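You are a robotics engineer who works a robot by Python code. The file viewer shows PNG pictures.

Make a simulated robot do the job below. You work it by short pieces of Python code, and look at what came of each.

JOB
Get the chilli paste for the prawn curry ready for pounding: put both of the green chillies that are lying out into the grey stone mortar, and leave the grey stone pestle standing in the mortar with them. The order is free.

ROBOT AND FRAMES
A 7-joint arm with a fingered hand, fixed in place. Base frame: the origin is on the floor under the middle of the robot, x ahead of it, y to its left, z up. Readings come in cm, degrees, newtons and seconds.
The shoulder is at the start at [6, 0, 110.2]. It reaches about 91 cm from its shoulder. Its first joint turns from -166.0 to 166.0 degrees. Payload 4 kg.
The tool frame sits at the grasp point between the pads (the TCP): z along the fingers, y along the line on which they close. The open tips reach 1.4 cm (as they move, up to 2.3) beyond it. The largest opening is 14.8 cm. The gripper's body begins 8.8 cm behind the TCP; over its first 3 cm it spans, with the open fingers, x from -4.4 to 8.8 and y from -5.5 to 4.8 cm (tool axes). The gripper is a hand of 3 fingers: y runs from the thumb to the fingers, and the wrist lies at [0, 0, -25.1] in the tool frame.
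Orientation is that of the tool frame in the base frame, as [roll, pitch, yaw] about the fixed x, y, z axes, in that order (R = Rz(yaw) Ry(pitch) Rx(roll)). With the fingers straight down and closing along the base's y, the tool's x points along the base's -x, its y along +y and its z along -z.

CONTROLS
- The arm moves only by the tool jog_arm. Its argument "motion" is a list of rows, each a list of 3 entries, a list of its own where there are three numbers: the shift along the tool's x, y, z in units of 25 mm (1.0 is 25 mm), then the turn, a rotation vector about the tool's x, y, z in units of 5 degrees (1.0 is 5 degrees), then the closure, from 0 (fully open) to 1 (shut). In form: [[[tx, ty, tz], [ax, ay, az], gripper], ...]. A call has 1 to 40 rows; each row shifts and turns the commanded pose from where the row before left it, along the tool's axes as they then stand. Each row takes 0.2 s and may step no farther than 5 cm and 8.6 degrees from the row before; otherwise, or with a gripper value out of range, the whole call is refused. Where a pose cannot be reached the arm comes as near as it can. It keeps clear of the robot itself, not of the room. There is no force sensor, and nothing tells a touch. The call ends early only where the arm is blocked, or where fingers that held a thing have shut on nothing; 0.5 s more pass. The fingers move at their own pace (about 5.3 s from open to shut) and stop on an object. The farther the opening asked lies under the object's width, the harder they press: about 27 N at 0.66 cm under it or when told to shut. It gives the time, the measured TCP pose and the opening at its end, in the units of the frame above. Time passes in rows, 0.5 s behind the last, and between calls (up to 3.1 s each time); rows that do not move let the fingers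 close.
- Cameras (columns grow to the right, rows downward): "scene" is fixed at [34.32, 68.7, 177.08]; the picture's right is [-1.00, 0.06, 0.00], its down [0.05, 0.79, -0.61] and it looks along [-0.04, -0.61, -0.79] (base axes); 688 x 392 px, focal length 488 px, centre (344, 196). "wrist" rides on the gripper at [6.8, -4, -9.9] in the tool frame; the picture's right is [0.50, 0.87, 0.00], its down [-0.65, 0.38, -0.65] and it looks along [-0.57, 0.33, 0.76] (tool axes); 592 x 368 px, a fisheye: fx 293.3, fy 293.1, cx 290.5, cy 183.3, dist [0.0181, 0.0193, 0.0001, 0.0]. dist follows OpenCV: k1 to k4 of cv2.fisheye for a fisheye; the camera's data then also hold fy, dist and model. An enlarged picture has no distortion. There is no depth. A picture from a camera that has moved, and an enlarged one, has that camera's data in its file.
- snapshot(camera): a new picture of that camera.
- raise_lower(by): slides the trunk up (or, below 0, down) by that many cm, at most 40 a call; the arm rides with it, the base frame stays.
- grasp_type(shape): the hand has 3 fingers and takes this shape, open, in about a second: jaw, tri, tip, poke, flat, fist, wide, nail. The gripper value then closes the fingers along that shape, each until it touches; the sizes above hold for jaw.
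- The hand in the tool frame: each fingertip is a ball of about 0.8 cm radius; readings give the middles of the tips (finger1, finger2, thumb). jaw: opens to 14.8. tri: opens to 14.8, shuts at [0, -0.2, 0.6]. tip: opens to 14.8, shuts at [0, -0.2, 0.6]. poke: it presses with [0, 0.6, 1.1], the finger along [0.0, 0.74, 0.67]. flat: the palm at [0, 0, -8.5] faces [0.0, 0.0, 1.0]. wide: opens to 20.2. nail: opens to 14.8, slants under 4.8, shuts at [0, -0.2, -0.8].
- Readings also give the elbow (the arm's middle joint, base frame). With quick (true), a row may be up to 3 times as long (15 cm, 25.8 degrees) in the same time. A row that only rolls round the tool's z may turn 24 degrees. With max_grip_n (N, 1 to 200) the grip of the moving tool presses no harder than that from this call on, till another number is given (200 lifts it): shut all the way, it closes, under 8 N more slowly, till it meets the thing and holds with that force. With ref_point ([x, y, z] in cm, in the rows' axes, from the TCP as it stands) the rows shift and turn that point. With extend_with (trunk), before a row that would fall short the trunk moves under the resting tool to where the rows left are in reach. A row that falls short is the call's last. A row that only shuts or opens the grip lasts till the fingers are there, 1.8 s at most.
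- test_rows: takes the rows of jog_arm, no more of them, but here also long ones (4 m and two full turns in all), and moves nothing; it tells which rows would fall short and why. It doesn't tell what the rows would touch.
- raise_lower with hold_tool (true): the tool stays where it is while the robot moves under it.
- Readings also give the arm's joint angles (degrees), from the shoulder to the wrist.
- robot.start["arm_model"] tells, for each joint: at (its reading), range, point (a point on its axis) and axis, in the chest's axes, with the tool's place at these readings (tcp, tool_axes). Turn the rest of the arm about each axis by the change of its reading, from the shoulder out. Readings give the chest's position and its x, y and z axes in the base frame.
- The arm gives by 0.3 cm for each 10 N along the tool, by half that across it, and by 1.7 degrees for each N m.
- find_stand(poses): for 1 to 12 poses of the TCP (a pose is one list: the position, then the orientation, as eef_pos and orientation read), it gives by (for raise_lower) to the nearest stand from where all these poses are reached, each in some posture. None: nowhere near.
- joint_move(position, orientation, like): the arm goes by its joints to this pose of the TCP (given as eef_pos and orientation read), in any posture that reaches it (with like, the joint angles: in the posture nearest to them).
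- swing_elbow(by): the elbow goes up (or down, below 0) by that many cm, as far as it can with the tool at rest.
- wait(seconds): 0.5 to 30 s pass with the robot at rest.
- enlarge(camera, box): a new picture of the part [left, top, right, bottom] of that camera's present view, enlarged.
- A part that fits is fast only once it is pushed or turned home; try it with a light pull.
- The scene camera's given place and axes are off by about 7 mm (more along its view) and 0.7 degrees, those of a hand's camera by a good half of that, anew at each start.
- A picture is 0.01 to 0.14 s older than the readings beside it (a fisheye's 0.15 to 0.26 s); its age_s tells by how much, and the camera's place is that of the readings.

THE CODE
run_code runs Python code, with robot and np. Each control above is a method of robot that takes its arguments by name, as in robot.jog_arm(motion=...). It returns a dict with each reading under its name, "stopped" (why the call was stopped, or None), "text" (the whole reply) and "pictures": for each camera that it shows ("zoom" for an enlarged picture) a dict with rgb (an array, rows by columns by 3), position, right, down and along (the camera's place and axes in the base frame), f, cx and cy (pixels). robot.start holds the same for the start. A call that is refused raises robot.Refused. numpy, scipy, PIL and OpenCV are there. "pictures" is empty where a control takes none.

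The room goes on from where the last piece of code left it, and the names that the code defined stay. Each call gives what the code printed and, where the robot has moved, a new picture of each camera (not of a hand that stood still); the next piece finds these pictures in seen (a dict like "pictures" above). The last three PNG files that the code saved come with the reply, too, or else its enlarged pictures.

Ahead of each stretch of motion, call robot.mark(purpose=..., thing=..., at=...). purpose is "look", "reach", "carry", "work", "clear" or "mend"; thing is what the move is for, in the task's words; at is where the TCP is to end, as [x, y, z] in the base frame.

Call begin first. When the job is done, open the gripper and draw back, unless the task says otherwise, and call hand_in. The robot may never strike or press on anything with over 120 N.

Request:
begin()

```text
The code runs in /workdir/runs/start0.
t: 0.0
eef_pos: [39.65, -0.97, 128.51]
orientation: [-180.0, 0.0, 180.0]
width: 14.79
shape: jaw
fingertips: [[7.06, 4.14, 0.56], [-7.08, 4.09, 0.58], [-0.03, -8.16, 0.62]]
joint angles: [13.4, -2.0, 11.2, 81.3, 0.4, 100.7, -92.2]
elbow: [8.62, 0.32, 143.79]
trunk travel left (down, up): [-53.7, 5.3]
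chest position: [0.05, -0.03, 110.11]
chest axes: [[1.0, 0.0004, 0.0], [-0.0004, 1.0, -0.0001], [0.0, 0.0001, 1.0]]
at 0 s; pictures: scene, wrist
```

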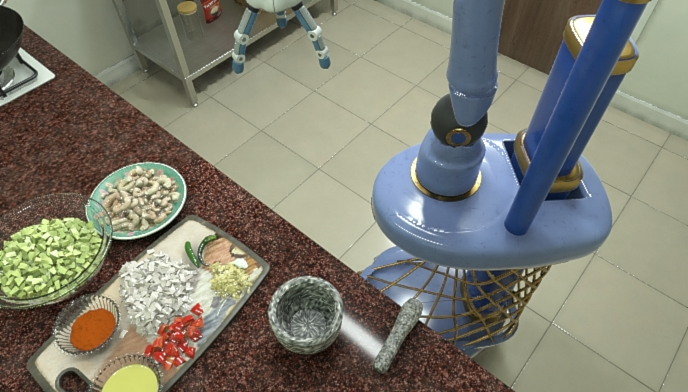

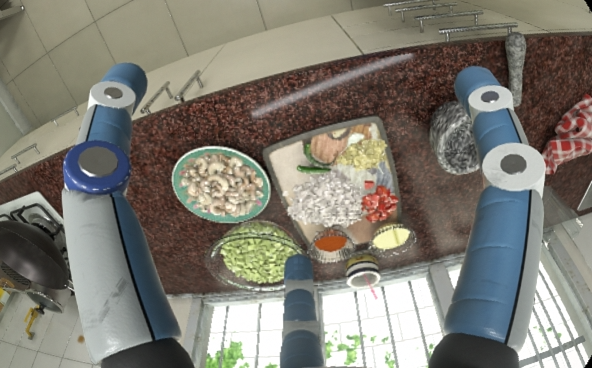

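```python
print({k:(v if k not in('pictures',) else None) for k,v in robot.start.items()})
for k,p in robot.start['pictures'].items():
    print(k,{a:b for a,b in p.items() if a!='rgb'})
z1=robot.enlarge(camera='scene',box=[160,210,280,300])
z2=robot.enlarge(camera='scene',box=[250,260,450,385])
z3=robot.enlarge(camera='wrist',box=[270,110,400,200])
for z in (z1,z2,z3):
    print({a:b for a,b in z['pictures']['zoom'].items() if a!='rgb'}, z['pictures']['zoom']['rgb'].shape)
```

```text
{'stopped': None, 'text': 't: 0.0\neef_pos: [39.65, -0.97, 128.51]\norientation: [-180.0, 0.0, 180.0]\nwidth: 14.79\nshape: jaw\nfingertips: [[7.06, 4.14, 0.56], [-7.08, 4.09, 0.58], [-0.03, -8.16, 0.62]]\njoint angles: [13.4, -2.0, 11.2, 81.3, 0.4, 100.7, -92.2]\nelbow: [8.62, 0.32, 143.79]\ntrunk travel left (down, up): [-53.7, 5.3]\nchest position: [0.05, -0.03, 110.11]\nchest axes: [[1.0, 0.0004, 0.0], [-0.0004, 1.0, -0.0001], [0.0, 0.0001, 1.0]]', 't': 0.0, 'eef_pos': [39.65, -0.97, 128.51], 'orientation': [-180.0, 0.0, 180.0], 'width': 14.79, 'shape': 'jaw', 'fingertips': [[7.06, 4.14, 0.56], [-7.08, 4.09, 0.58], [-0.03, -8.16, 0.62]], 'joint angles': [13.4, -2.0, 11.2, 81.3, 0.4, 100.7, -92.2], 'elbow': [8.62, 0.32, 143.79], 'trunk travel left (down, up)': [-53.7, 5.3], 'chest position': [0.05, -0.03, 110.11], 'chest axes': [[1.0, 0.0004, 0.0], [-0.0004, 1.0, -0.0001], [0.0, 0.0001, 1.0]], 'pictures': None, 'arm_model': {'at': [13.41, -2.02, 11.19, 81.3, 0.41, 100.68, -92.16], 'range': [[-164.0, 164.0], [-84.0, 118.0], [-147.0, 147.0], [2.0, 147.0], [-164.0, 164.0], [-115.0, 115.0], [-172.0, 172.0]], 'point': [[6.0, -0.01, -16.17], [6.0, -0.01, 0.02], [5.65, 0.07, 10.11], [8.49, 0.13, 33.79], [17.97, -0.2, 39.29], [39.57, -1.01, 43.37], [39.57, -1.01, 36.37]], 'axis': [[0.0, 0.0001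, -1.0], [0.2318, 0.9728, 0.0001], [-0.0344, 0.0081, 0.9994], [0.0387, 0.9992, -0.0068], [0.982, -0.0368, 0.1855], [0.0374, 0.9993, 0.0002], [0.0001, 0.0002, -1.0]], 'slides': [False, False, False, False, False, False, False], 'tcp': [39.57, -1.01, 18.3], 'tool_axes': [[-1.0, -0.0003, -0.0001], [-0.0003, 1.0, 0.0002], [0.0001, 0.0002, -1.0]]}}
scene {'position': array([ 34.32,  68.7 , 177.08]), 'right': array([-0.9982,  0.0601,  0.    ]), 'down': array([ 0.0477,  0.7916, -0.6092]), 'along': array([-0.0366, -0.6081, -0.793 ]), 'f': 488.5, 'cx': 344.0, 'cy': 196.0, 'age_s': 0.076}
wrist {'position': array([ 32.96,  -4.98, 138.39]), 'right': array([-5.001e-01,  8.660e-01,  7.000e-04]), 'down': array([0.6547, 0.3776, 0.6547]), 'along': array([ 0.5668,  0.3279, -0.7559]), 'f': 293.3, 'cx': 290.5, 'cy': 183.3, 'fy': 293.1, 'dist': array([0.0181, 0.0193, 0.0001, 0.    ]), 'model': 'fisheye', 'age_s': 0.219}
{'position': array([ 34.32,  68.7 , 177.08]), 'right': array([-0.9982,  0.0601,  0.    ]), 'down': array([ 0.0477,  0.7916, -0.6092]), 'along': array([-0.0366, -0.6081, -0.793 ]), 'f': 2127.6, 'cx': 884.1, 'cy': -61.0, 'age_s': 0.076} (392, 688, 3)
{'position': array([ 34.32,  68.7 , 177.08]), 'right': array([-0.9982,  0.0601,  0.    ]), 'down': array([ 0.0477,  0.7916, -0.6092]), 'along': array([-0.0366, -0.6081, -0.793 ]), 'f': 1531.9, 'cx': 325.2, 'cy': -200.7, 'age_s': 0.076} (392, 688, 3)
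{'position': array([ 32.96,  -4.98, 138.39]), 'right': array([-5.001e-01,  8.660e-01,  7.000e-04]), 'down': array([0.6547, 0.3776, 0.6547]), 'along': array([ 0.5668,  0.3279, -0.7559]), 'f': 1259.5, 'cx': 89.8, 'cy': 426.4, 'age_s': 0.219} (592, 592, 3)
at 0 s; pictures: 002_zoom.png, 003_zoom.png, 004_zoom.png
```

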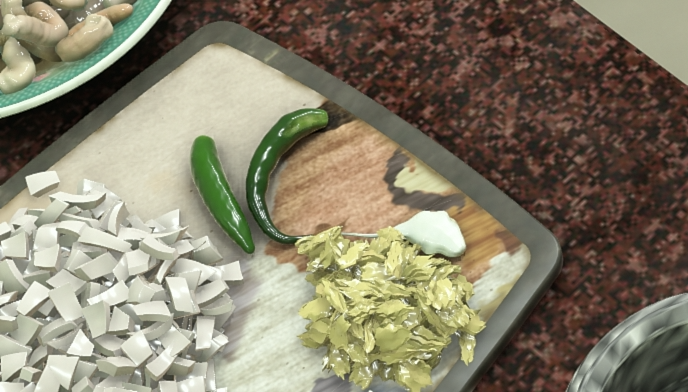

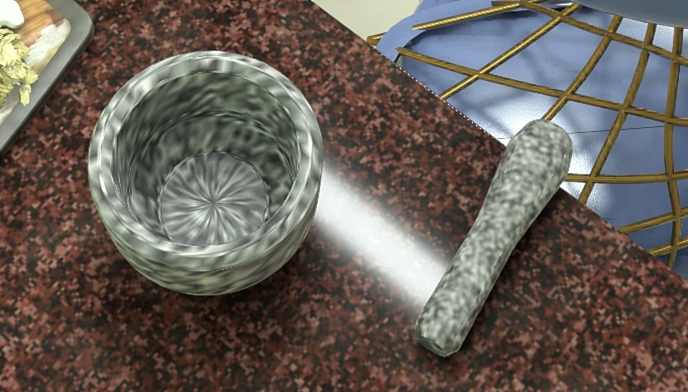

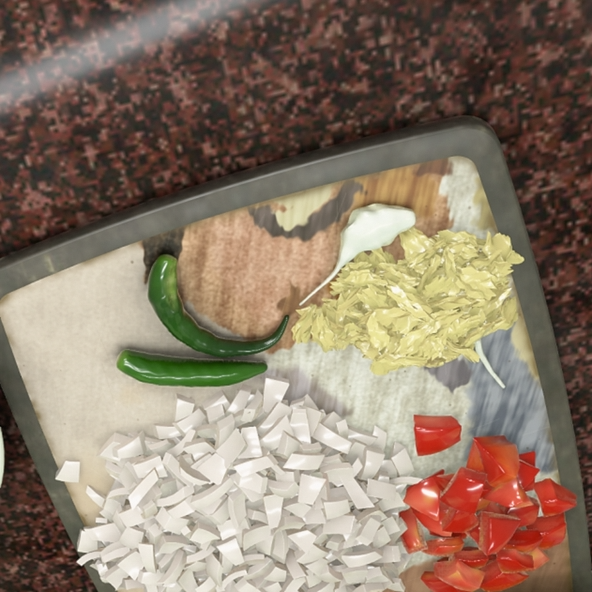

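```python
import cv2
from PIL import Image
from scipy.spatial.transform import Rotation as Rot
np.set_printoptions(precision=2,suppress=True)
def ray(p,u,v):
    if p.get('model')=='fisheye':
        K=np.array([[p['f'],0,p['cx']],[0,p['fy'],p['cy']],[0,0,1]])
        x,y=cv2.fisheye.undistortPoints(np.array([[[u,v]]],float),K,np.array(p['dist'],float))[0,0]
    else:
        x=(u-p['cx'])/p['f'];y=(v-p['cy'])/p['f']
    d=x*np.array(p['right'])+y*np.array(p['down'])+np.array(p['along'])
    return np.array(p['position'],float),d/np.linalg.norm(d)
def tri(*rs):
    A=np.zeros((3,3));b=np.zeros(3)
    for o,d in rs:
        M=np.eye(3)-np.outer(d,d);A+=M;b+=M@o
    X=np.linalg.solve(A,b)
    return X,[float(np.linalg.norm(np.cross(X-o,d))) for o,d in rs]
def onz(p,u,v,z):
    o,d=ray(p,u,v);return o+d*(z-o[2])/d[2]
def proj(p,X):
    X=np.atleast_2d(X)-p['position']
    c=np.stack([X@p['right'],X@p['down'],X@p['along']],1)
    if p.get('model')=='fisheye':
        K=np.array([[p['f'],0,p['cx']],[0,p['fy'],p['cy']],[0,0,1]])
        return cv2.fisheye.distortPoints((c[:,:2]/c[:,2:])[None],K,np.array(p['dist'],float))[0]
    return c[:,:2]/c[:,2:]*p['f']+[p['cx'],p['cy']]
def zoom(cam,box): return robot.enlarge(camera=cam,box=box)['pictures']['zoom']
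Z1,Z2,Z3=[z['pictures']['zoom'] for z in (z1,z2,z3)]
for n,a,b in [('straight blunt',(202,139),(120,361)),('straight tip',(251,251),(266,367)),('curved blunt',(325,118),(166,257)),('curved tip',(298,240),(288,316)),('garlic thread',(340,234),(301,303)),('onion bit',(42,181),(69,470))]:
    print(n,*tri(ray(Z1,*a),ray(Z3,*b)))
Z4=zoom('wrist',[410,20,560,190])
Z5=zoom('wrist',[470,20,560,120])
Z6=zoom('scene',[170,225,240,277])
```

```text
straight blunt [62.86 13.96 92.95] [0.05365972859042787, 0.0536597285904276]
straight tip [59.9  19.99 92.83] [0.04218980328828952, 0.042189803288256604]
curved blunt [57.32 12.91 92.57] [0.001752592666987005, 0.0017525926669946519]
curved tip [57.65 19.42 92.36] [0.28432566224272926, 0.2843256622427089]
garlic thread [56.11 19.29 92.77] [0.14022841467724284, 0.1402284146772268]
onion bit [70.17 15.47 92.52] [0.15415022644488624, 0.1541502264449206]
at 0 s; pictures: 005_zoom.png, 006_zoom.png, 007_zoom.png
```

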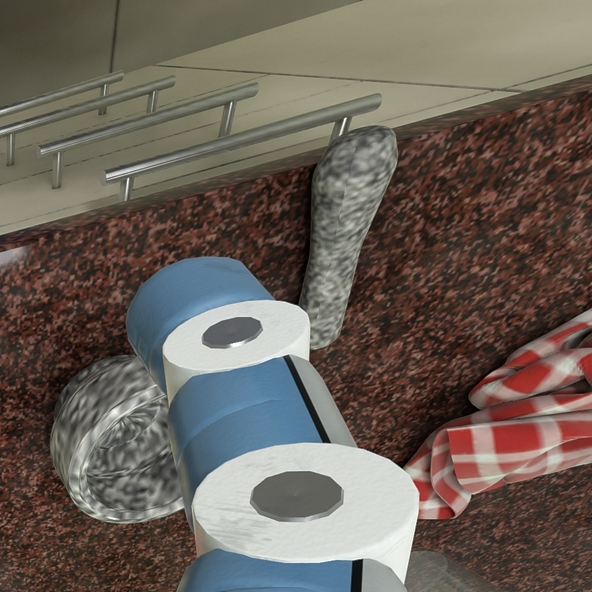

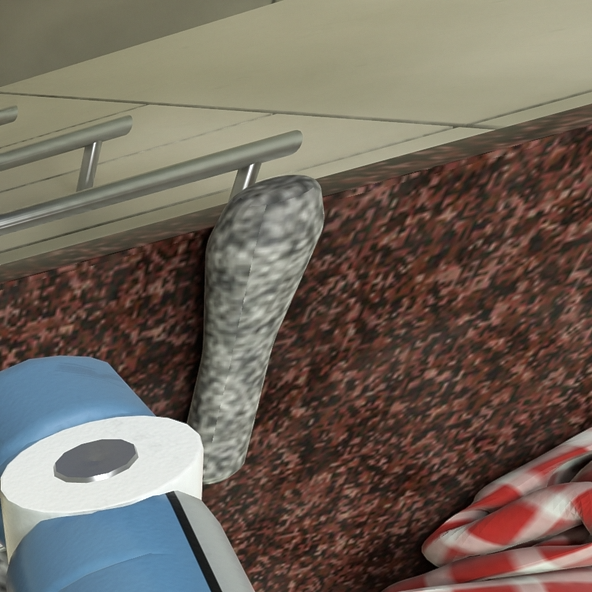

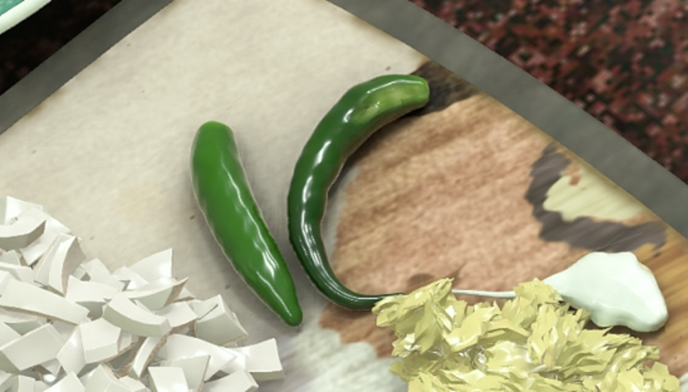

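```python
def ortho(p,x0,x1,y0,y1,z,res=0.05):
    # image: up = +x, left = +y
    xs=np.arange(x1,x0,-res);ys=np.arange(y1,y0,-res)
    XX,YY=np.meshgrid(xs,ys,indexing='ij')
    uv=proj(p,np.stack([XX.ravel(),YY.ravel(),np.full(XX.size,z)],1)).reshape(XX.shape+(2,)).astype(np.float32)
    return cv2.remap(np.ascontiguousarray(p['rgb']).astype(np.uint8),uv[...,0],uv[...,1],cv2.INTER_CUBIC)
def grid(im,x0,x1,y0,y1,res,step=2):
    im=im.copy();o=im.copy()
    for x in range(int(np.ceil(x0/step)*step),int(x1)+1,step):
        r=int(round((x1-x)/res));cv2.line(o,(0,r),(im.shape[1],r),(0,255,255),1);cv2.putText(im,str(x),(2,r-2),0,0.45,(0,0,255),1);cv2.putText(o,str(x),(2,r-2),0,0.45,(0,0,255),1)
    for y in range(int(np.ceil(y0/step)*step),int(y1)+1,step):
        c=int(round((y1-y)/res));cv2.line(o,(c,0),(c,im.shape[0]),(0,255,255),1);cv2.putText(im,str(y),(c+2,12),0,0.45,(0,0,255),1);cv2.putText(o,str(y),(c+2,12),0,0.45,(0,0,255),1)
    return cv2.addWeighted(im,.7,o,.3,0)
b=(51,69,8,26)
a1=grid(ortho(Z1,*b,92.6,0.03),*b,0.03);a2=grid(ortho(Z3,*b,92.6,0.03),*b,0.03)
Image.fromarray(np.hstack([a1,a2])).save('o.png')
def match(pa,pb,x,y,z,h=2.5,m=1.5,res=0.05):
    A=cv2.cvtColor(ortho(pa,x-h,x+h,y-h,y+h,z,res),cv2.COLOR_RGB2GRAY).astype(np.float32)
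    B=cv2.cvtColor(ortho(pb,x-h-m,x+h+m,y-h-m,y+h+m,z,res),cv2.COLOR_RGB2GRAY).astype(np.float32)
    A=cv2.GaussianBlur(A,(0,0),1)-cv2.GaussianBlur(A,(0,0),12);B=cv2.GaussianBlur(B,(0,0),1)-cv2.GaussianBlur(B,(0,0),12)
    r=cv2.matchTemplate(B,A,cv2.TM_CCOEFF_NORMED);_,s,_,(c,rr)=cv2.minMaxLoc(r)
    Xa=np.array([x,y,z]);Xb=np.array([x+m-rr*res,y+m-c*res,z])
    da=Xa-pa['position'];db=Xb-pb['position']
    X,e=tri((pa['position'],da/np.linalg.norm(da)),(pb['position'],db/np.linalg.norm(db)))
    return X,round(s,2),np.round(e[0]*2,2)
for xy in [(52,12),(54,9),(49,15),(56,7)]:
    print(xy,match(Z1,Z3,*xy,90.5,h=1.5))
for xy in [(56.5,16),(54,16),(53,17.5),(57.5,16.5)]:
    print(xy,match(Z1,Z3,*xy,92,h=1.2))
for xy in [(18,37),(17,40),(20,42),(15,39)]:
    print(xy,match(Z2,Z5,*xy,90.5,h=1.5))
print('pestle thick',*tri(ray(Z2,548,126),ray(Z5,280,182)))
print('pestle thin',*tri(ray(Z2,437,340),ray(Z5,216,468)))
```

```text
(52, 12) (array([51.69, 12.62, 91.37]), 0.58, np.float64(0.26))
(54, 9) (array([53.73,  9.56, 91.25]), 0.93, np.float64(0.2))
(49, 15) (array([49.34, 15.5 , 91.6 ]), 0.49, np.float64(1.07))
(56, 7) (array([55.74,  7.52, 91.16]), 0.95, np.float64(0.19))
(56.5, 16) (array([56.37, 16.26, 92.41]), 0.89, np.float64(0.05))
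(54, 16) (array([53.83, 16.3 , 92.43]), 0.98, np.float64(0.14))
(53, 17.5) (array([52.8 , 17.82, 92.47]), 0.7, np.float64(0.19))
(57.5, 16.5) (array([57.38, 16.73, 92.36]), 0.88, np.float64(0.04))
(18, 37) (array([18.06, 36.93, 90.25]), 0.26, np.float64(0.21))
(17, 40) (array([17.03, 39.73, 89.57]), 0.23, np.float64(0.42))
(20, 42) (array([19.84, 41.87, 90.11]), 0.33, np.float64(0.19))
(15, 39) (array([14.29, 38.68, 89.95]), 0.22, np.float64(1.15))
pestle thick [18.5  30.12 94.61] [0.4798432737775908, 0.47984327377759245]
pestle thin [26.53 41.93 93.92] [0.1516521285975979, 0.1516521285976046]
at 0 s; pictures: o.png
```

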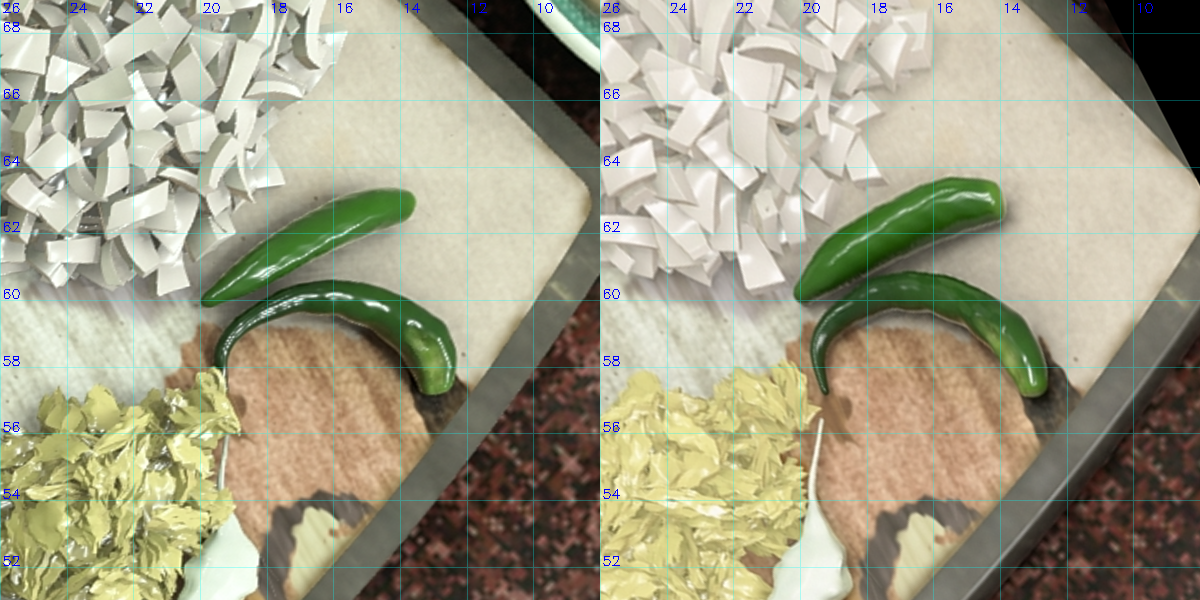

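```python
Z7=zoom('scene',[210,0,350,80])
Z8=zoom('scene',[250,270,365,360])
Z9=zoom('wrist',[420,95,500,180])
```

```text
at 0 s; pictures: 008_zoom.png, 009_zoom.png, 010_zoom.png
```

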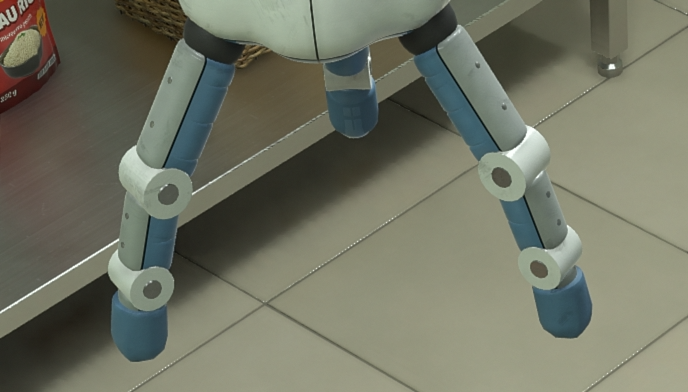

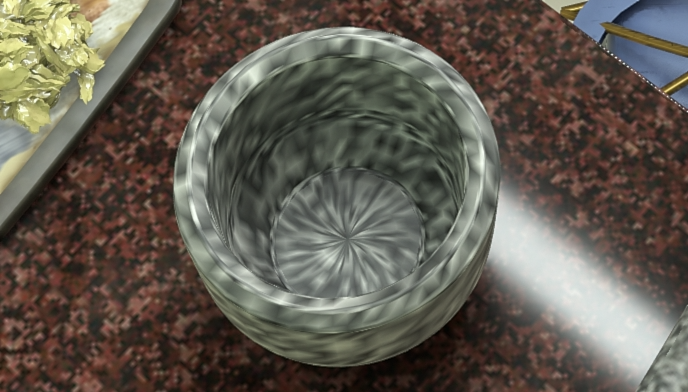

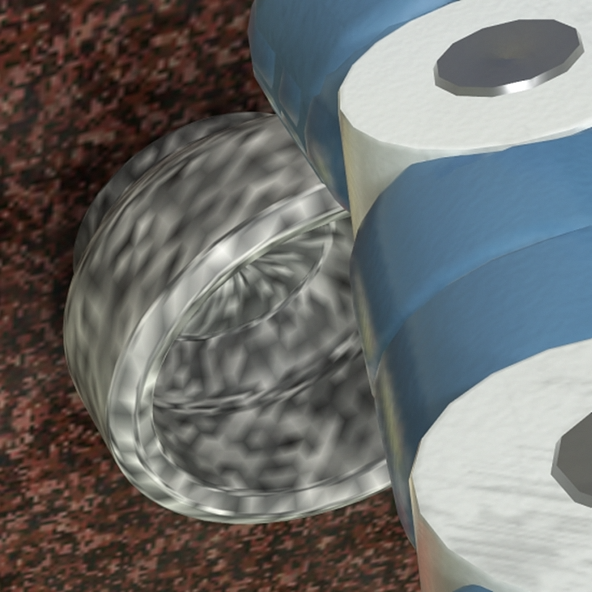

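```python
from scipy.optimize import least_squares
print('floor centre',*tri(ray(Z8,348,238),ray(Z9,240,275)))
def fitcircle(sets,x0):
    def f(q):
        r=[]
        for p,pts in sets:
            for u,v in pts:
                X=onz(p,u,v,q[2]);r.append(np.hypot(X[0]-q[0],X[1]-q[1])-q[3])
        return r
    s=least_squares(f,x0);return s.x,np.round(s.fun,2)
print('inner rim',*fitcircle([(Z8,[(207,185),(338,56),(469,175),(340,298),(245,96),(430,91),(430,262),(245,266)]),(Z9,[(153,405),(180,330),(250,262),(335,216),(180,468),(250,493),(330,482),(380,460)])],[38,33,100,5]))
print('floor',*fitcircle([(Z8,[(273,240),(348,168),(424,235),(296,188),(400,187)]),(Z9,[(190,340),(260,322),(310,280),(333,235)])],[38,33,94,3]))
for uv in [(174,190),(501,180),(340,27)]: print(onz(Z8,*uv,100.5))
b=(12,34,24,46)
a1=grid(ortho(Z2,*b,93,0.04),*b,0.04);a2=grid(ortho(Z5,*b,93,0.04),*b,0.04)
Image.fromarray(np.hstack([a1,a2])).save('o.png')
```

```text
floor centre [38.5  33.97 95.12] [0.008472788617489863, 0.008472788617505415]
inner rim [ 38.48  33.73 100.74   5.01] [ 0.07 -0.01 -0.06 -0.08  0.05 -0.17 -0.01 -0.01 -0.12 -0.02  0.05  0.25
 -0.11  0.01  0.1   0.06]
floor [38.47 33.77 94.58  3.08] [ 0.03  0.   -0.05  0.1  -0.09 -0.09 -0.05  0.01  0.14]
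[ 44.85  33.92 100.5 ]
[ 32.33  34.26 100.5 ]
[ 38.41  27.3  100.5 ]
at 0 s; pictures: o.png
```

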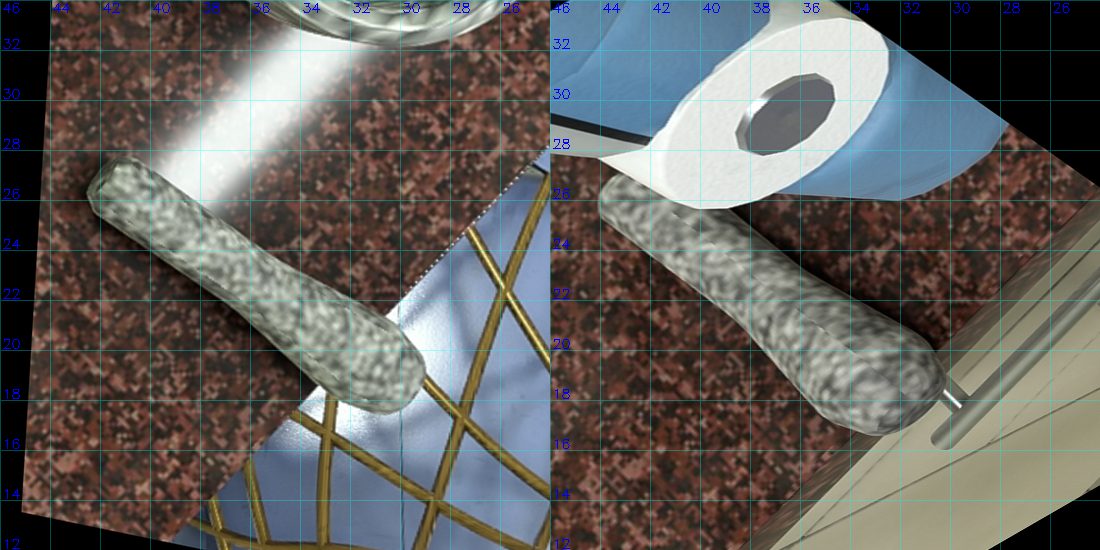

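```python
from scipy.spatial.transform import Slerp
from scipy.interpolate import CubicSpline, PchipInterpolator
R0=Rot.from_euler('xyz',[180,0,180],degrees=True)
def Ryaw(psi): return Rot.from_euler('z',psi,degrees=True)*R0
st=robot.start
def pose(s): return np.array(s['eef_pos'],float),Rot.from_euler('xyz',s['orientation'],degrees=True)
def to_rows(p,R,seq):
    rows=[]
    for q,Q,g in seq:
        rows.append([[float(a) for a in R.inv().apply(np.array(q)-p)/2.5],[float(a) for a in (R.inv()*Q).as_rotvec(degrees=True)/5],float(g)])
        p,R=np.array(q,float),Q
    return rows
def bez(P,s):
    P=[np.array(a,float) for a in P]
    while len(P)>1: P=[(1-s)*a+s*b for a,b in zip(P,P[1:])]
    return P[0]
def ease(t,a=0.25):
    t=np.clip(t,0,1);v=1/(1-a)
    return v*t*t/(2*a) if t<a else (1-v*(1-t)**2/(2*a) if t>1-a else v*(t-a/2))
def path(P,Ra,Rb,n,g,r0=0,r1=1):
    ss=np.linspace(0,1,400);pts=np.array([bez(P,s) for s in ss]);L=np.r_[0,np.cumsum(np.linalg.norm(np.diff(pts,axis=0),axis=1))]
    sl=Slerp([0,1],Rot.concatenate([Ra,Rb]));out=[]
    for i in range(1,n+1):
        t=i/n;s=np.interp(ease(t)*L[-1],L,ss)
        out.append((bez(P,s),sl(float(np.clip(ease((t-r0)/(r1-r0),0.2),0,1))),g(t) if callable(g) else g))
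    return out
def mx(rows): return max(np.linalg.norm(r[0]) for r in rows)*2.5,max(np.linalg.norm(r[1]) for r in rows)*5
p,R=pose(st)
for psi2 in (105,95,-15):
    seq=[([59.3,14.2,102],Ryaw(52),.75),([59.3,14.2,93],Ryaw(52),.75),([59.3,14.2,106],Ryaw(52),.75),([38.5,33.8,106],Ryaw(75),.75),([38.5,33.8,99],Ryaw(75),.75),([38.5,33.8,106],Ryaw(75),.75),([62.4,16,102],Ryaw(psi2),.75),([62.4,16,93],Ryaw(psi2),.75)]
    print(robot.test_rows(motion=to_rows(p,R,seq))['text'])
```

```text
every row is in reach
fingertips at the last pose, as now bent (base frame): [[60.2, 8.1, 92.4], [56.5, 21.8, 92.4], [70.2, 18.1, 92.4]]
every row is in reach
fingertips at the last pose, as now bent (base frame): [[58.9, 8.5, 92.4], [57.6, 22.7, 92.4], [70.5, 16.7, 92.4]]
every row is in reach
fingertips at the last pose, as now bent (base frame): [[56.5, 21.8, 92.4], [70.2, 18.1, 92.4], [60.2, 8.1, 92.4]]
at 0 s; pictures: scene, wrist
```

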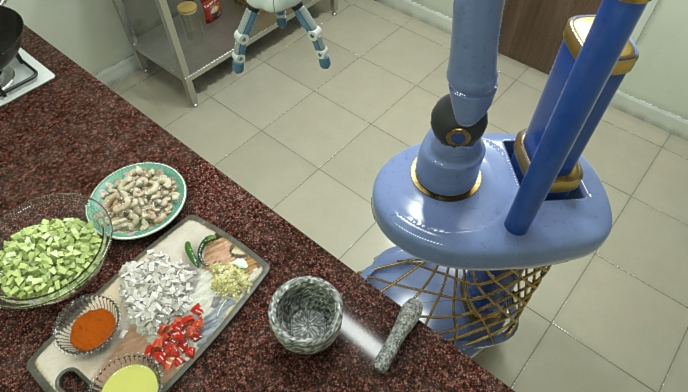

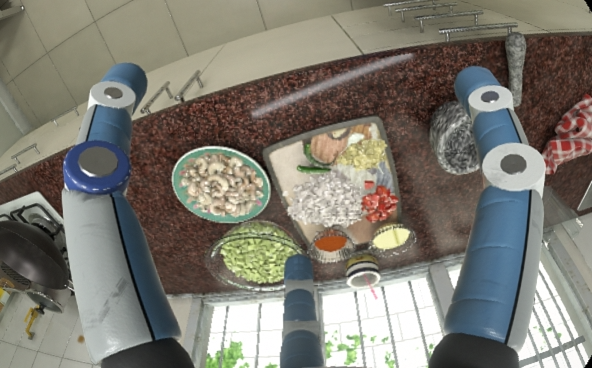

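```python
robot.mark(purpose='reach',thing='curved green chilli',at=[59.0,13.6,93.0])
st=robot.grasp_type(shape='nail')
print(st['text'])
Za=zoom('scene',[210,0,350,80])
```

```text
t: 0.9
eef_pos: [39.65, -0.98, 128.51]
orientation: [-180.0, 0.0, 180.0]
width: 14.79
shape: nail
fingertips: [[7.06, 4.14, 0.56], [-7.08, 4.09, 0.58], [-0.03, -8.16, 0.62]]
joint angles: [13.4, -2.0, 11.2, 81.3, 0.4, 100.7, -92.2]
elbow: [8.62, 0.32, 143.79]
trunk travel left (down, up): [-53.7, 5.3]
chest position: [0.05, -0.03, 110.11]
chest axes: [[1.0, 0.0, 0.0], [0.0, 1.0, -0.0001], [0.0, 0.0001, 1.0]]
at 1 s; pictures: scene, wrist, 016_zoom.png
```

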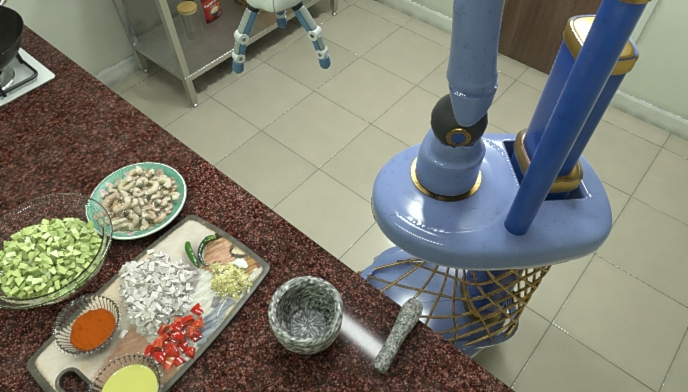

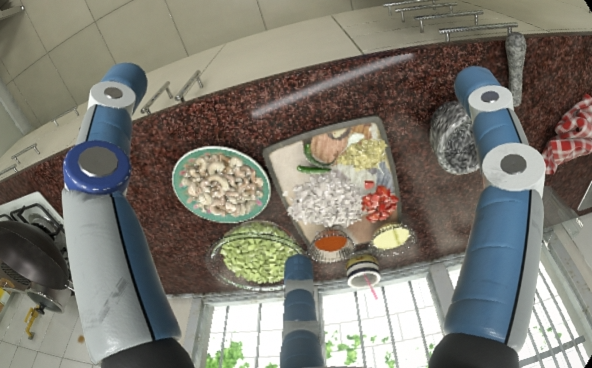

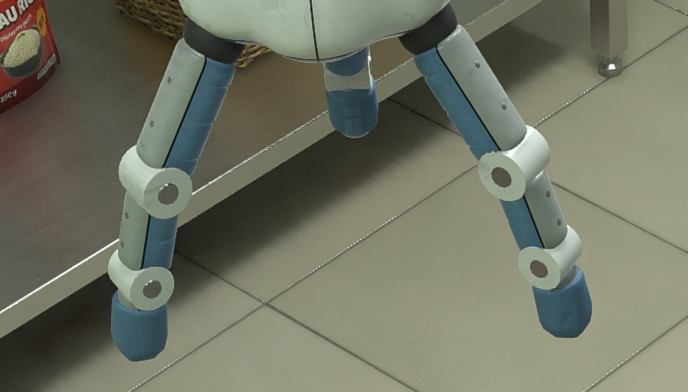

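```python
def tipsat(c,psi,r,z=0):
    T=np.array([[.866*r,.5*r,z],[-.866*r,.5*r,z],[0,-r,z]]);return Ryaw(psi).apply(T)+np.array(c)
def draw(im,b,res,pts,rad=0.8,col=(255,0,0)):
    for q in pts: cv2.circle(im,(int((b[3]-q[1])/res),int((b[1]-q[0])/res)),int(rad/res),col,1)
b=(52,68,8,24);res=.025
ims=[]
for c,psi,r in (([58.9,13.3,93],-30,2.5),([58.75,13.1,93],-35,2.6)):
    im=grid(ortho(Z3,*b,93.0,res),*b,res)
    draw(im,b,res,tipsat(c,psi,r));draw(im,b,res,tipsat(c,psi,1.7),col=(255,255,0));ims.append(im)
Image.fromarray(np.hstack(ims)).save('o.png')
```

```text
at 1 s; pictures: o.png
```

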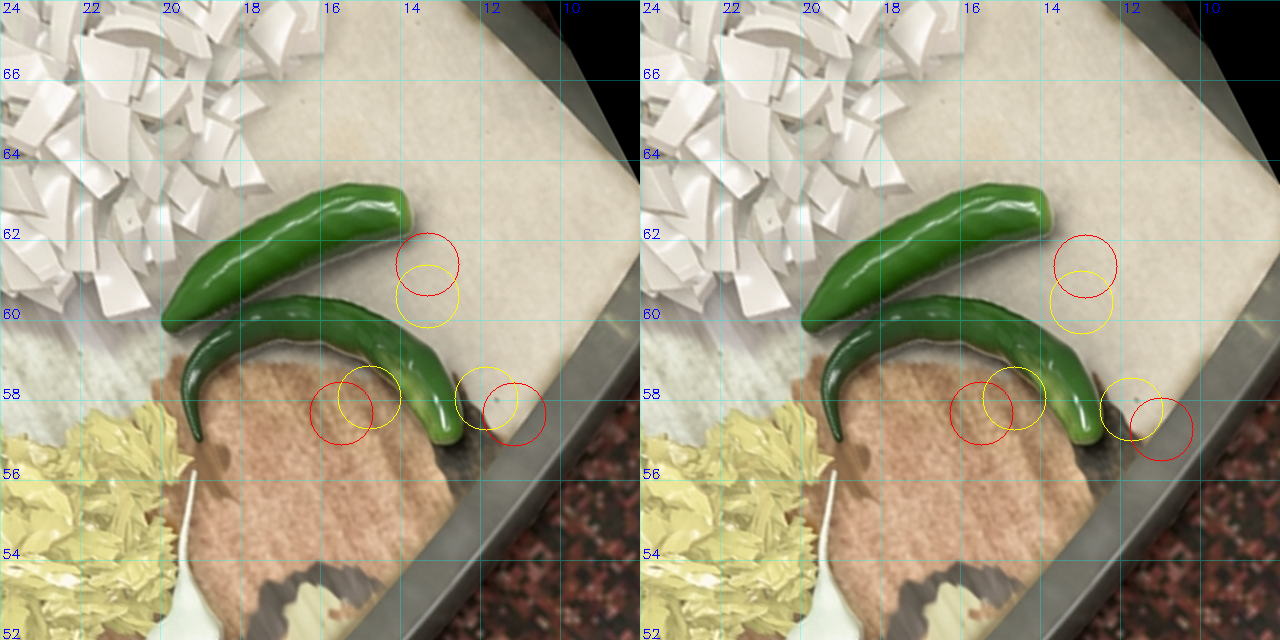

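```python
def go(seq,**k):
    global st,cmd
    rows=to_rows(*cmd,seq);print('max step',mx(rows))
    st=robot.jog_arm(motion=rows,**k);print(st['text'])
    cmd=(np.array(seq[-1][0],float),seq[-1][1]) if not st['stopped'] else pose(st)
    return st
cmd=pose(st)
robot.mark(purpose='reach',thing='curved green chilli',at=[58.9,13.4,92.8])
p,R=cmd
go(path([p,[52,8.5,122],[58.9,13.4,112],[58.9,13.4,100]],R,Ryaw(-28),20,0.77),max_grip_n=200);
```

```text
max step (np.float64(2.642494343102546), np.float64(1.7500000000000053))
t: 5.4
eef_pos: [58.93, 13.33, 100.0]
orientation: [179.9, 0.1, 152.1]
width: 3.34
shape: nail
fingertips: [[2.26, 1.19, -0.76], [-2.21, 1.15, -0.85], [0.06, -2.52, -0.78]]
joint angles: [-6.3, 38.1, 12.8, 76.0, -8.7, 66.7, -42.2]
elbow: [29.36, 3.32, 134.37]
joints allow a turn about the tool's z of: [250.0, -150.0]
trunk travel left (down, up): [-53.7, 5.3]
chest position: [0.06, -0.03, 110.11]
chest axes: [[1.0, 0.0, -0.0001], [0.0, 1.0, -0.0001], [0.0001, 0.0001, 1.0]]
at 5 s; pictures: scene, wrist
```

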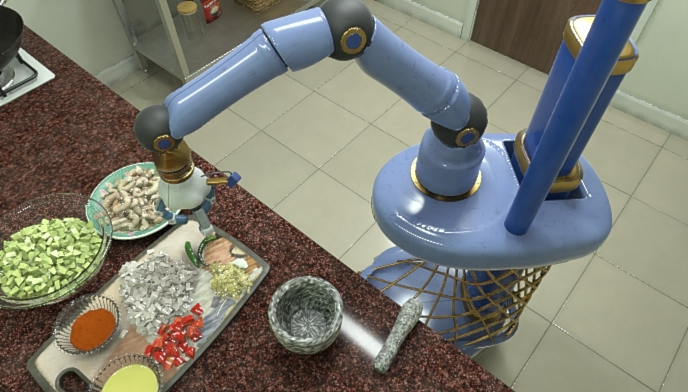

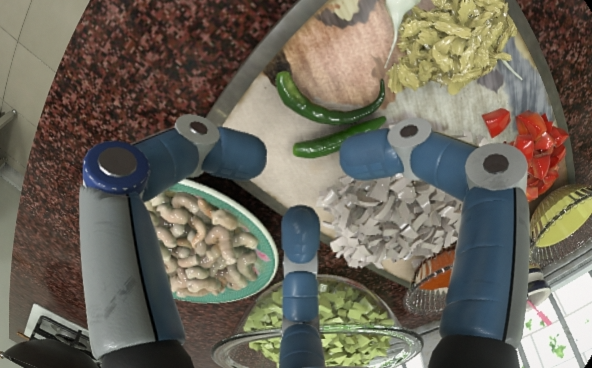

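```python
W1=seen['wrist'];S1=seen['scene'];st1=st
Zb=zoom('wrist',[240,0,420,180])
Zc=zoom('scene',[140,185,240,275])
Zd=zoom('wrist',[200,100,400,270])
for xy in [(56.5,16),(54,16),(53,17.5),(57.5,16.5),(55,15)]:
    print(xy,match(Z3,Zb,*xy,92.4,h=1.2),match(Z1,Zb,*xy,92.4,h=1.2))
for xy in [(54,9),(56,7),(52,12)]:
    print(xy,match(Z3,Zb,*xy,91.2,h=1.2),match(Z1,Zb,*xy,91.2,h=1.2))
def tipsw(s):
    p,R=pose(s);return R.apply(np.array(s['fingertips']))+p
def over(p,pts,rad=0.8):
    im=np.ascontiguousarray(p['rgb']).astype(np.uint8).copy()
    for X in pts:
        d=X-p['position'];d/=np.linalg.norm(d);a=np.cross(d,[0.3,0.2,1]);a/=np.linalg.norm(a);c=np.cross(d,a)
        uv=proj(p,np.array([X+rad*(np.cos(t)*a+np.sin(t)*c) for t in np.linspace(0,6.28,40)]))
        cv2.polylines(im,[np.round(uv*16).astype(np.int32)],True,(255,0,0),1,cv2.LINE_AA,4)
    return im
Image.fromarray(over(Zc,tipsw(st))).save('a.png');Image.fromarray(over(Zd,tipsw(st))).save('b.png')
ims=[]
for P in (Z3,Zb):
    im=grid(ortho(P,*b,92.4,res),*b,res);draw(im,b,res,tipsw(st));ims.append(im)
Image.fromarray(np.hstack(ims)).save('o.png')
```

```text
(56.5, 16) (array([56.46, 15.86, 92.63]), 0.87, np.float64(0.16)) (array([56.58, 15.88, 92.22]), 0.86, np.float64(0.06))
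(54, 16) (array([54.07, 15.92, 92.41]), 0.97, np.float64(0.21)) (array([54.03, 15.92, 92.27]), 0.94, np.float64(0.01))
(53, 17.5) (array([53.21, 17.53, 92.1 ]), 0.68, np.float64(0.27)) (array([53.07, 17.42, 92.27]), 0.47, np.float64(0.09))
(57.5, 16.5) (array([57.42, 16.33, 92.69]), 0.83, np.float64(0.16)) (array([57.58, 16.38, 92.23]), 0.82, np.float64(0.06))
(55, 15) (array([55.08, 14.95, 92.39]), 0.9, np.float64(0.18)) (array([55.05, 14.87, 92.2 ]), 0.9, np.float64(0.0))
(54, 9) (array([53.75,  9.49, 90.6 ]), 0.24, np.float64(1.19)) (array([53.96,  8.94, 91.12]), 0.24, np.float64(0.11))
(56, 7) (array([54.96,  6.56, 93.08]), 0.43, np.float64(0.25)) (array([57.18,  5.18, 89.06]), 0.47, np.float64(1.27))
(52, 12) (array([52.03, 11.91, 91.3 ]), 0.63, np.float64(0.17)) (array([51.94, 12.07, 91.32]), 0.48, np.float64(0.08))
at 5 s; pictures: a.png, b.png, o.png
```

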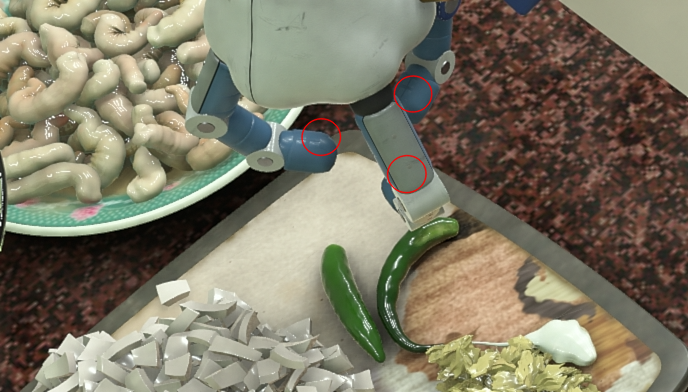

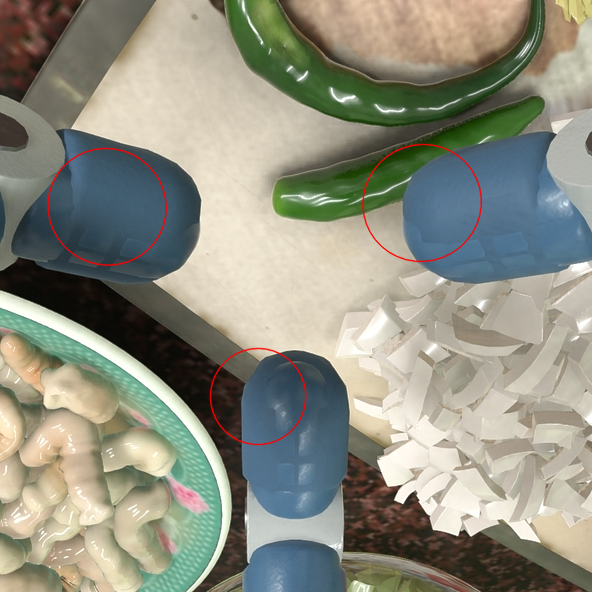

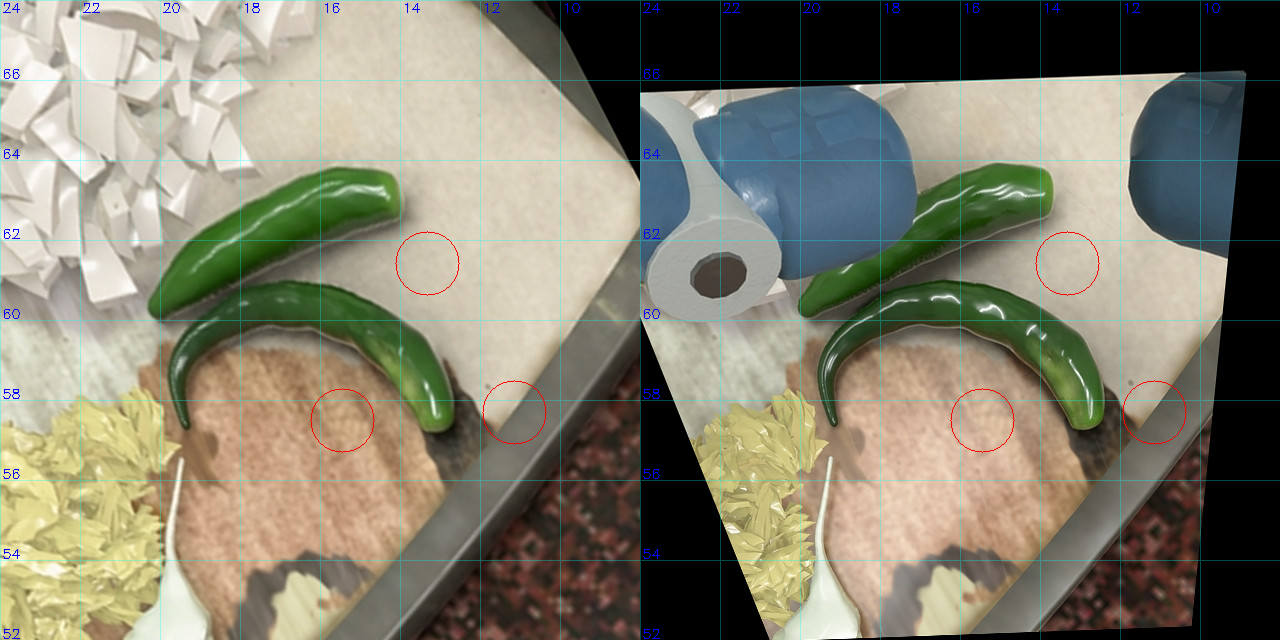

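```python
W0=robot.start['pictures']['wrist'];S0=robot.start['pictures']['scene']
def isscene(p): return np.linalg.norm(np.array(p['position'])-[34.32,68.7,177.08])<3
def cor(p,q=None):
    q=CAL if q is None else q
    d=q[:6] if isscene(p) else q[6:12]
    M=np.stack([p['right'],p['down'],p['along']],1)
    M2=M@Rot.from_rotvec(d[3:],degrees=True).as_matrix()
    o=dict(p);o['position']=np.array(p['position'])+M@d[:3];o['right'],o['down'],o['along']=M2.T
    return o
def symtips(s):
    T=np.array(s['fingertips']);r=np.hypot(T[:,0],T[:,1]).mean();z=T[:,2].mean();p,R=pose(s)
    return R.apply(np.array([[.866*r,.5*r,z],[-.866*r,.5*r,z],[0,-r,z]]))+p
T0=symtips(robot.start);T1=symtips(st1)
known=[(Za,(565,311),T0[0],.1),(Za,(139.5,334),T0[1],.1),(Za,(353,114),T0[2],.1),
 (W0,(474,85),T0[0],.12),(W0,(298,267),T0[1],.12),(W0,(127,82),T0[2],.12),
 (Zd,(468,213),T1[0],.08),(Zd,(295.5,404),T1[1],.08),(Zd,(137,215),T1[2],.08),
 (Zc,(317,152),T1[1],.1)]
def match2(pa,pb,x,y,z,h=1.2,m=1.2,res=0.04):
    A=cv2.cvtColor(ortho(pa,x-h,x+h,y-h,y+h,z,res),cv2.COLOR_RGB2GRAY).astype(np.float32)
    B=cv2.cvtColor(ortho(pb,x-h-m,x+h+m,y-h-m,y+h+m,z,res),cv2.COLOR_RGB2GRAY).astype(np.float32)
    if (A==0).mean()>.02 or (B==0).mean()>.1: return None,0
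    A=cv2.GaussianBlur(A,(0,0),1.2)-cv2.GaussianBlur(A,(0,0),12);B=cv2.GaussianBlur(B,(0,0),1.2)-cv2.GaussianBlur(B,(0,0),12)
    r=cv2.matchTemplate(B,A,cv2.TM_CCOEFF_NORMED);_,s,_,(c,rr)=cv2.minMaxLoc(r)
    return proj(pb,np.array([x+m-rr*res,y+m-c*res,z]))[0],s
Ze=zoom('wrist',[130,0,290,130]);Zf=zoom('wrist',[380,0,540,150])
tracks=[]
for x in np.arange(44,68,2.):
  for y in np.arange(4,26,2.):
    onb=(x-52)*0.62+(y-15)*0.78>1 and y<19 and x<58.5
    onc=(x-52)*0.62+(y-15)*0.78<-3
    if not(onb or onc): continue
    z=92.4 if onb else 91.2
    ob=[(Z3,proj(Z3,np.array([x,y,z]))[0])]
    for P in (Z1,Zb,Ze):
        uv,s=match2(Z3,P,x,y,z)
        if s>.8: ob.append((P,uv))
    if len(ob)>1: tracks.append((onb,ob))
print(len(tracks),[len(t[1]) for t in tracks])
sig=np.array([.5,.5,.9,.45,.45,.45,.3,.3,.4,.27,.27,.27])
def resid(q):
    r=list(q/sig)
    for P,uv,X,s in known:
        o,d=ray(cor(P,q),*uv);r+=list(np.cross(X-o,d)/s)
    zs={True:[],False:[]}
    for k,ob in tracks:
        rs=[ray(cor(P,q),*uv) for P,uv in ob];X,_=tri(*rs)
        if k is not None: zs[bool(k)].append(X[2])
        for o,d in rs: r+=list(np.cross(X-o,d)/.08)
    for v in zs.values(): r+=list((np.array(v)-np.mean(v))/.12)
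    resid.zs=zs
    return np.array(r)
s=least_squares(resid,np.zeros(12));CAL=s.x;print(CAL,s.cost);resid(CAL)
print({k:(np.mean(v),np.std(v),len(v)) for k,v in resid.zs.items()})
for P,uv,X,_ in known: print(proj(cor(P),X)[0]-uv)
ims=[]
for P in (Z6,Zb):
    im=grid(ortho(cor(P),*b,93.1,res),*b,res);draw(im,b,res,T1);ims.append(im)
Image.fromarray(np.hstack(ims)).save('o.png')
```

```text
17 [2, 2, 2, 2, 2, 2, 2, 2, 3, 2, 2, 2, 3, 3, 2, 2, 2]
[ 0.49 -0.21 -1.59 -0.03  0.09  0.89 -0.45 -0.01  0.14  0.32 -0.14 -0.13] 11.260782354448045
{True: (np.float64(92.12711375394055), np.float64(0.023571721956773192), 7), False: (np.float64(91.11139611165245), np.float64(0.02990799473115861), 10)}
[-0.96  0.1 ]
[ 1.31 -0.47]
[ 1.46 -2.21]
[2.11 2.69]
[ 1.95 -0.02]
[2.32 2.05]
[-8.77  2.52]
[-2.57 -2.85]
[ 1.82 -0.23]
[1.84 0.36]
at 5 s; pictures: o.png
```

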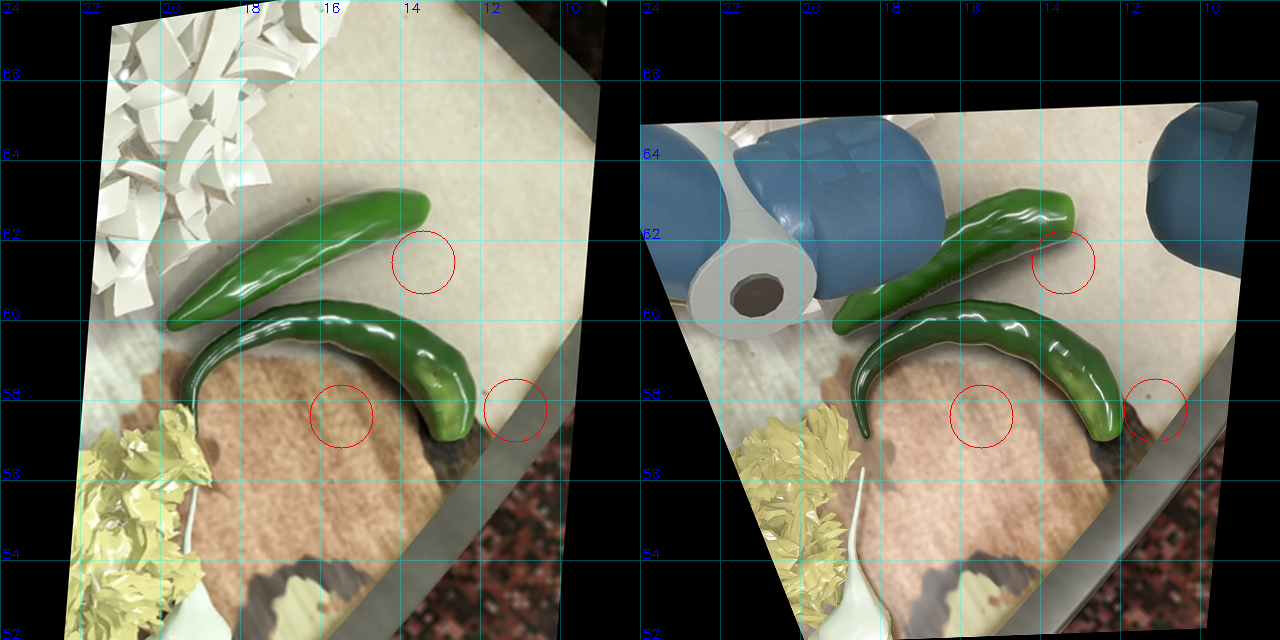

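```python
p,R=pose(st1)
X,e=tri(ray(cor(W1),117,163),ray(cor(Zc),444,67));print('thumb mid cap',R.inv().apply(X-p),e)
for uv in [(199,127),(117,163)]:
    o,d=ray(cor(W1),*uv);o=R.inv().apply(o-p);d=R.inv().apply(d)
    for xx in (1.0,1.15): print(o+d*(xx-o[0])/d[0])
def foot(im,c,psi,r):
    draw(im,b,res,tipsat(c,psi,r),.88);draw(im,b,res,tipsat(c,psi,1.65),col=(255,255,0))
    for t in tipsat(c,psi,1.)-np.array(c):
        n=np.array([-t[1],t[0],0]);q=[np.array(c)+t*a+n*w for a,w in [(r,.88),(r+1,.88),(r+1,1.05),(r+2.8,1.05),(r+2.8,-1.05),(r+1,-1.05),(r+1,-.88),(r,-.88)]]
        cv2.polylines(im,[np.array([[(b[3]-a[1])/res,(b[1]-a[0])/res] for a in q]).astype(np.int32)],False,(255,0,0),1)
b=(52,68,6,22)
ims=[]
for P in (Z6,Zb):
    im=grid(ortho(cor(P),*b,92.75,res),*b,res);foot(im,[58.85,12.85,93],-41,2.5);ims.append(im)
Image.fromarray(np.hstack(ims)).save('o.png')
```

```text
thumb mid cap [ 0.68 -5.27 -3.04] [1.4282867843019627, 1.4282867843019522]
[ 1.   -4.53 -1.76]
[ 1.15 -4.52 -1.98]
[ 1.   -6.03 -4.68]
[ 1.15 -5.98 -4.82]
at 5 s; pictures: o.png
```

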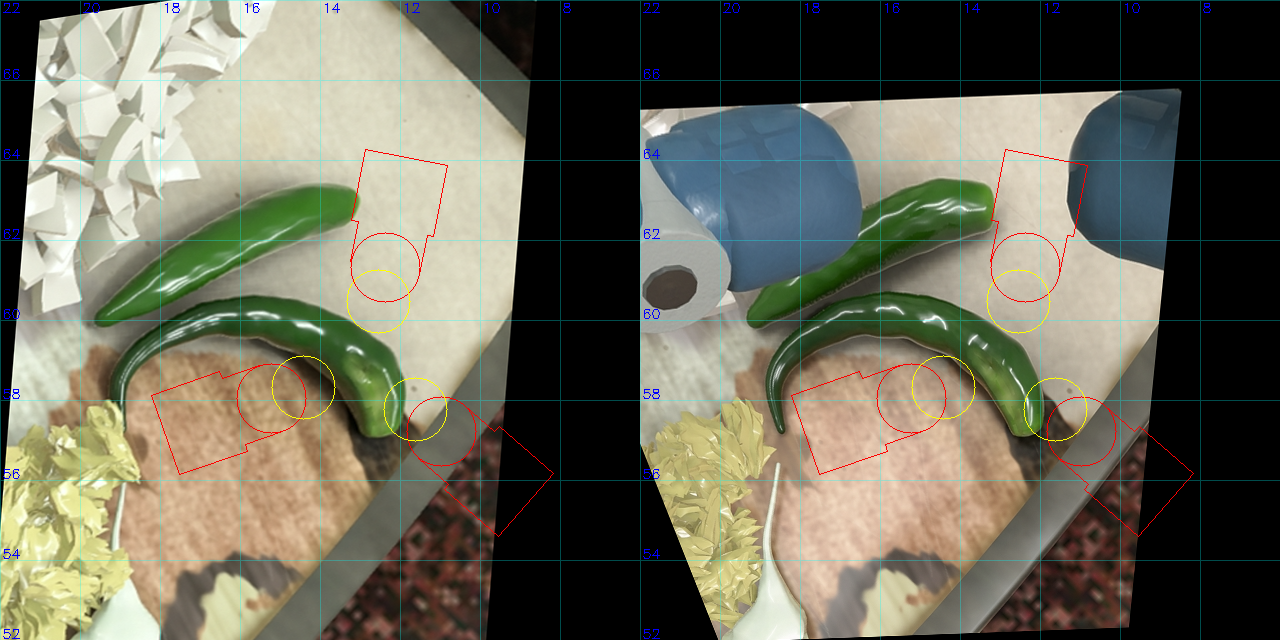

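```python
c1=np.array([58.7,12.7,92.2])
robot.mark(purpose='reach',thing='curved green chilli',at=list(c1))
p,R=cmd
go(path([p,c1+[0,0,5],c1+[0,0,3],c1+[0,0,.5]],R,Ryaw(-39),6,0.77,0,.75)+[(c1+[0,0,.2],Ryaw(-39),.77),(c1,Ryaw(-39),.77)]);
Zg=zoom('wrist',[200,100,400,270]);Zh=zoom('scene',[160,205,250,280])
```

```text
max step (np.float64(1.635500200189314), np.float64(3.05555555555556))
t: 7.3
eef_pos: [58.57, 12.58, 92.25]
orientation: [-179.9, -0.1, 141.2]
width: 3.34
shape: nail
fingertips: [[2.26, 1.19, -0.76], [-2.21, 1.15, -0.85], [0.06, -2.52, -0.78]]
joint angles: [-7.4, 42.8, 9.6, 82.1, -8.0, 55.8, -32.2]
elbow: [31.42, 3.96, 132.68]
joints allow a turn about the tool's z of: [240.0, -170.0]
trunk travel left (down, up): [-53.7, 5.3]
chest position: [0.06, -0.02, 110.11]
chest axes: [[1.0, 0.0, -0.0001], [0.0, 1.0, -0.0002], [0.0001, 0.0002, 1.0]]
at 7 s; pictures: scene, wrist, 026_zoom.png, 027_zoom.png
```

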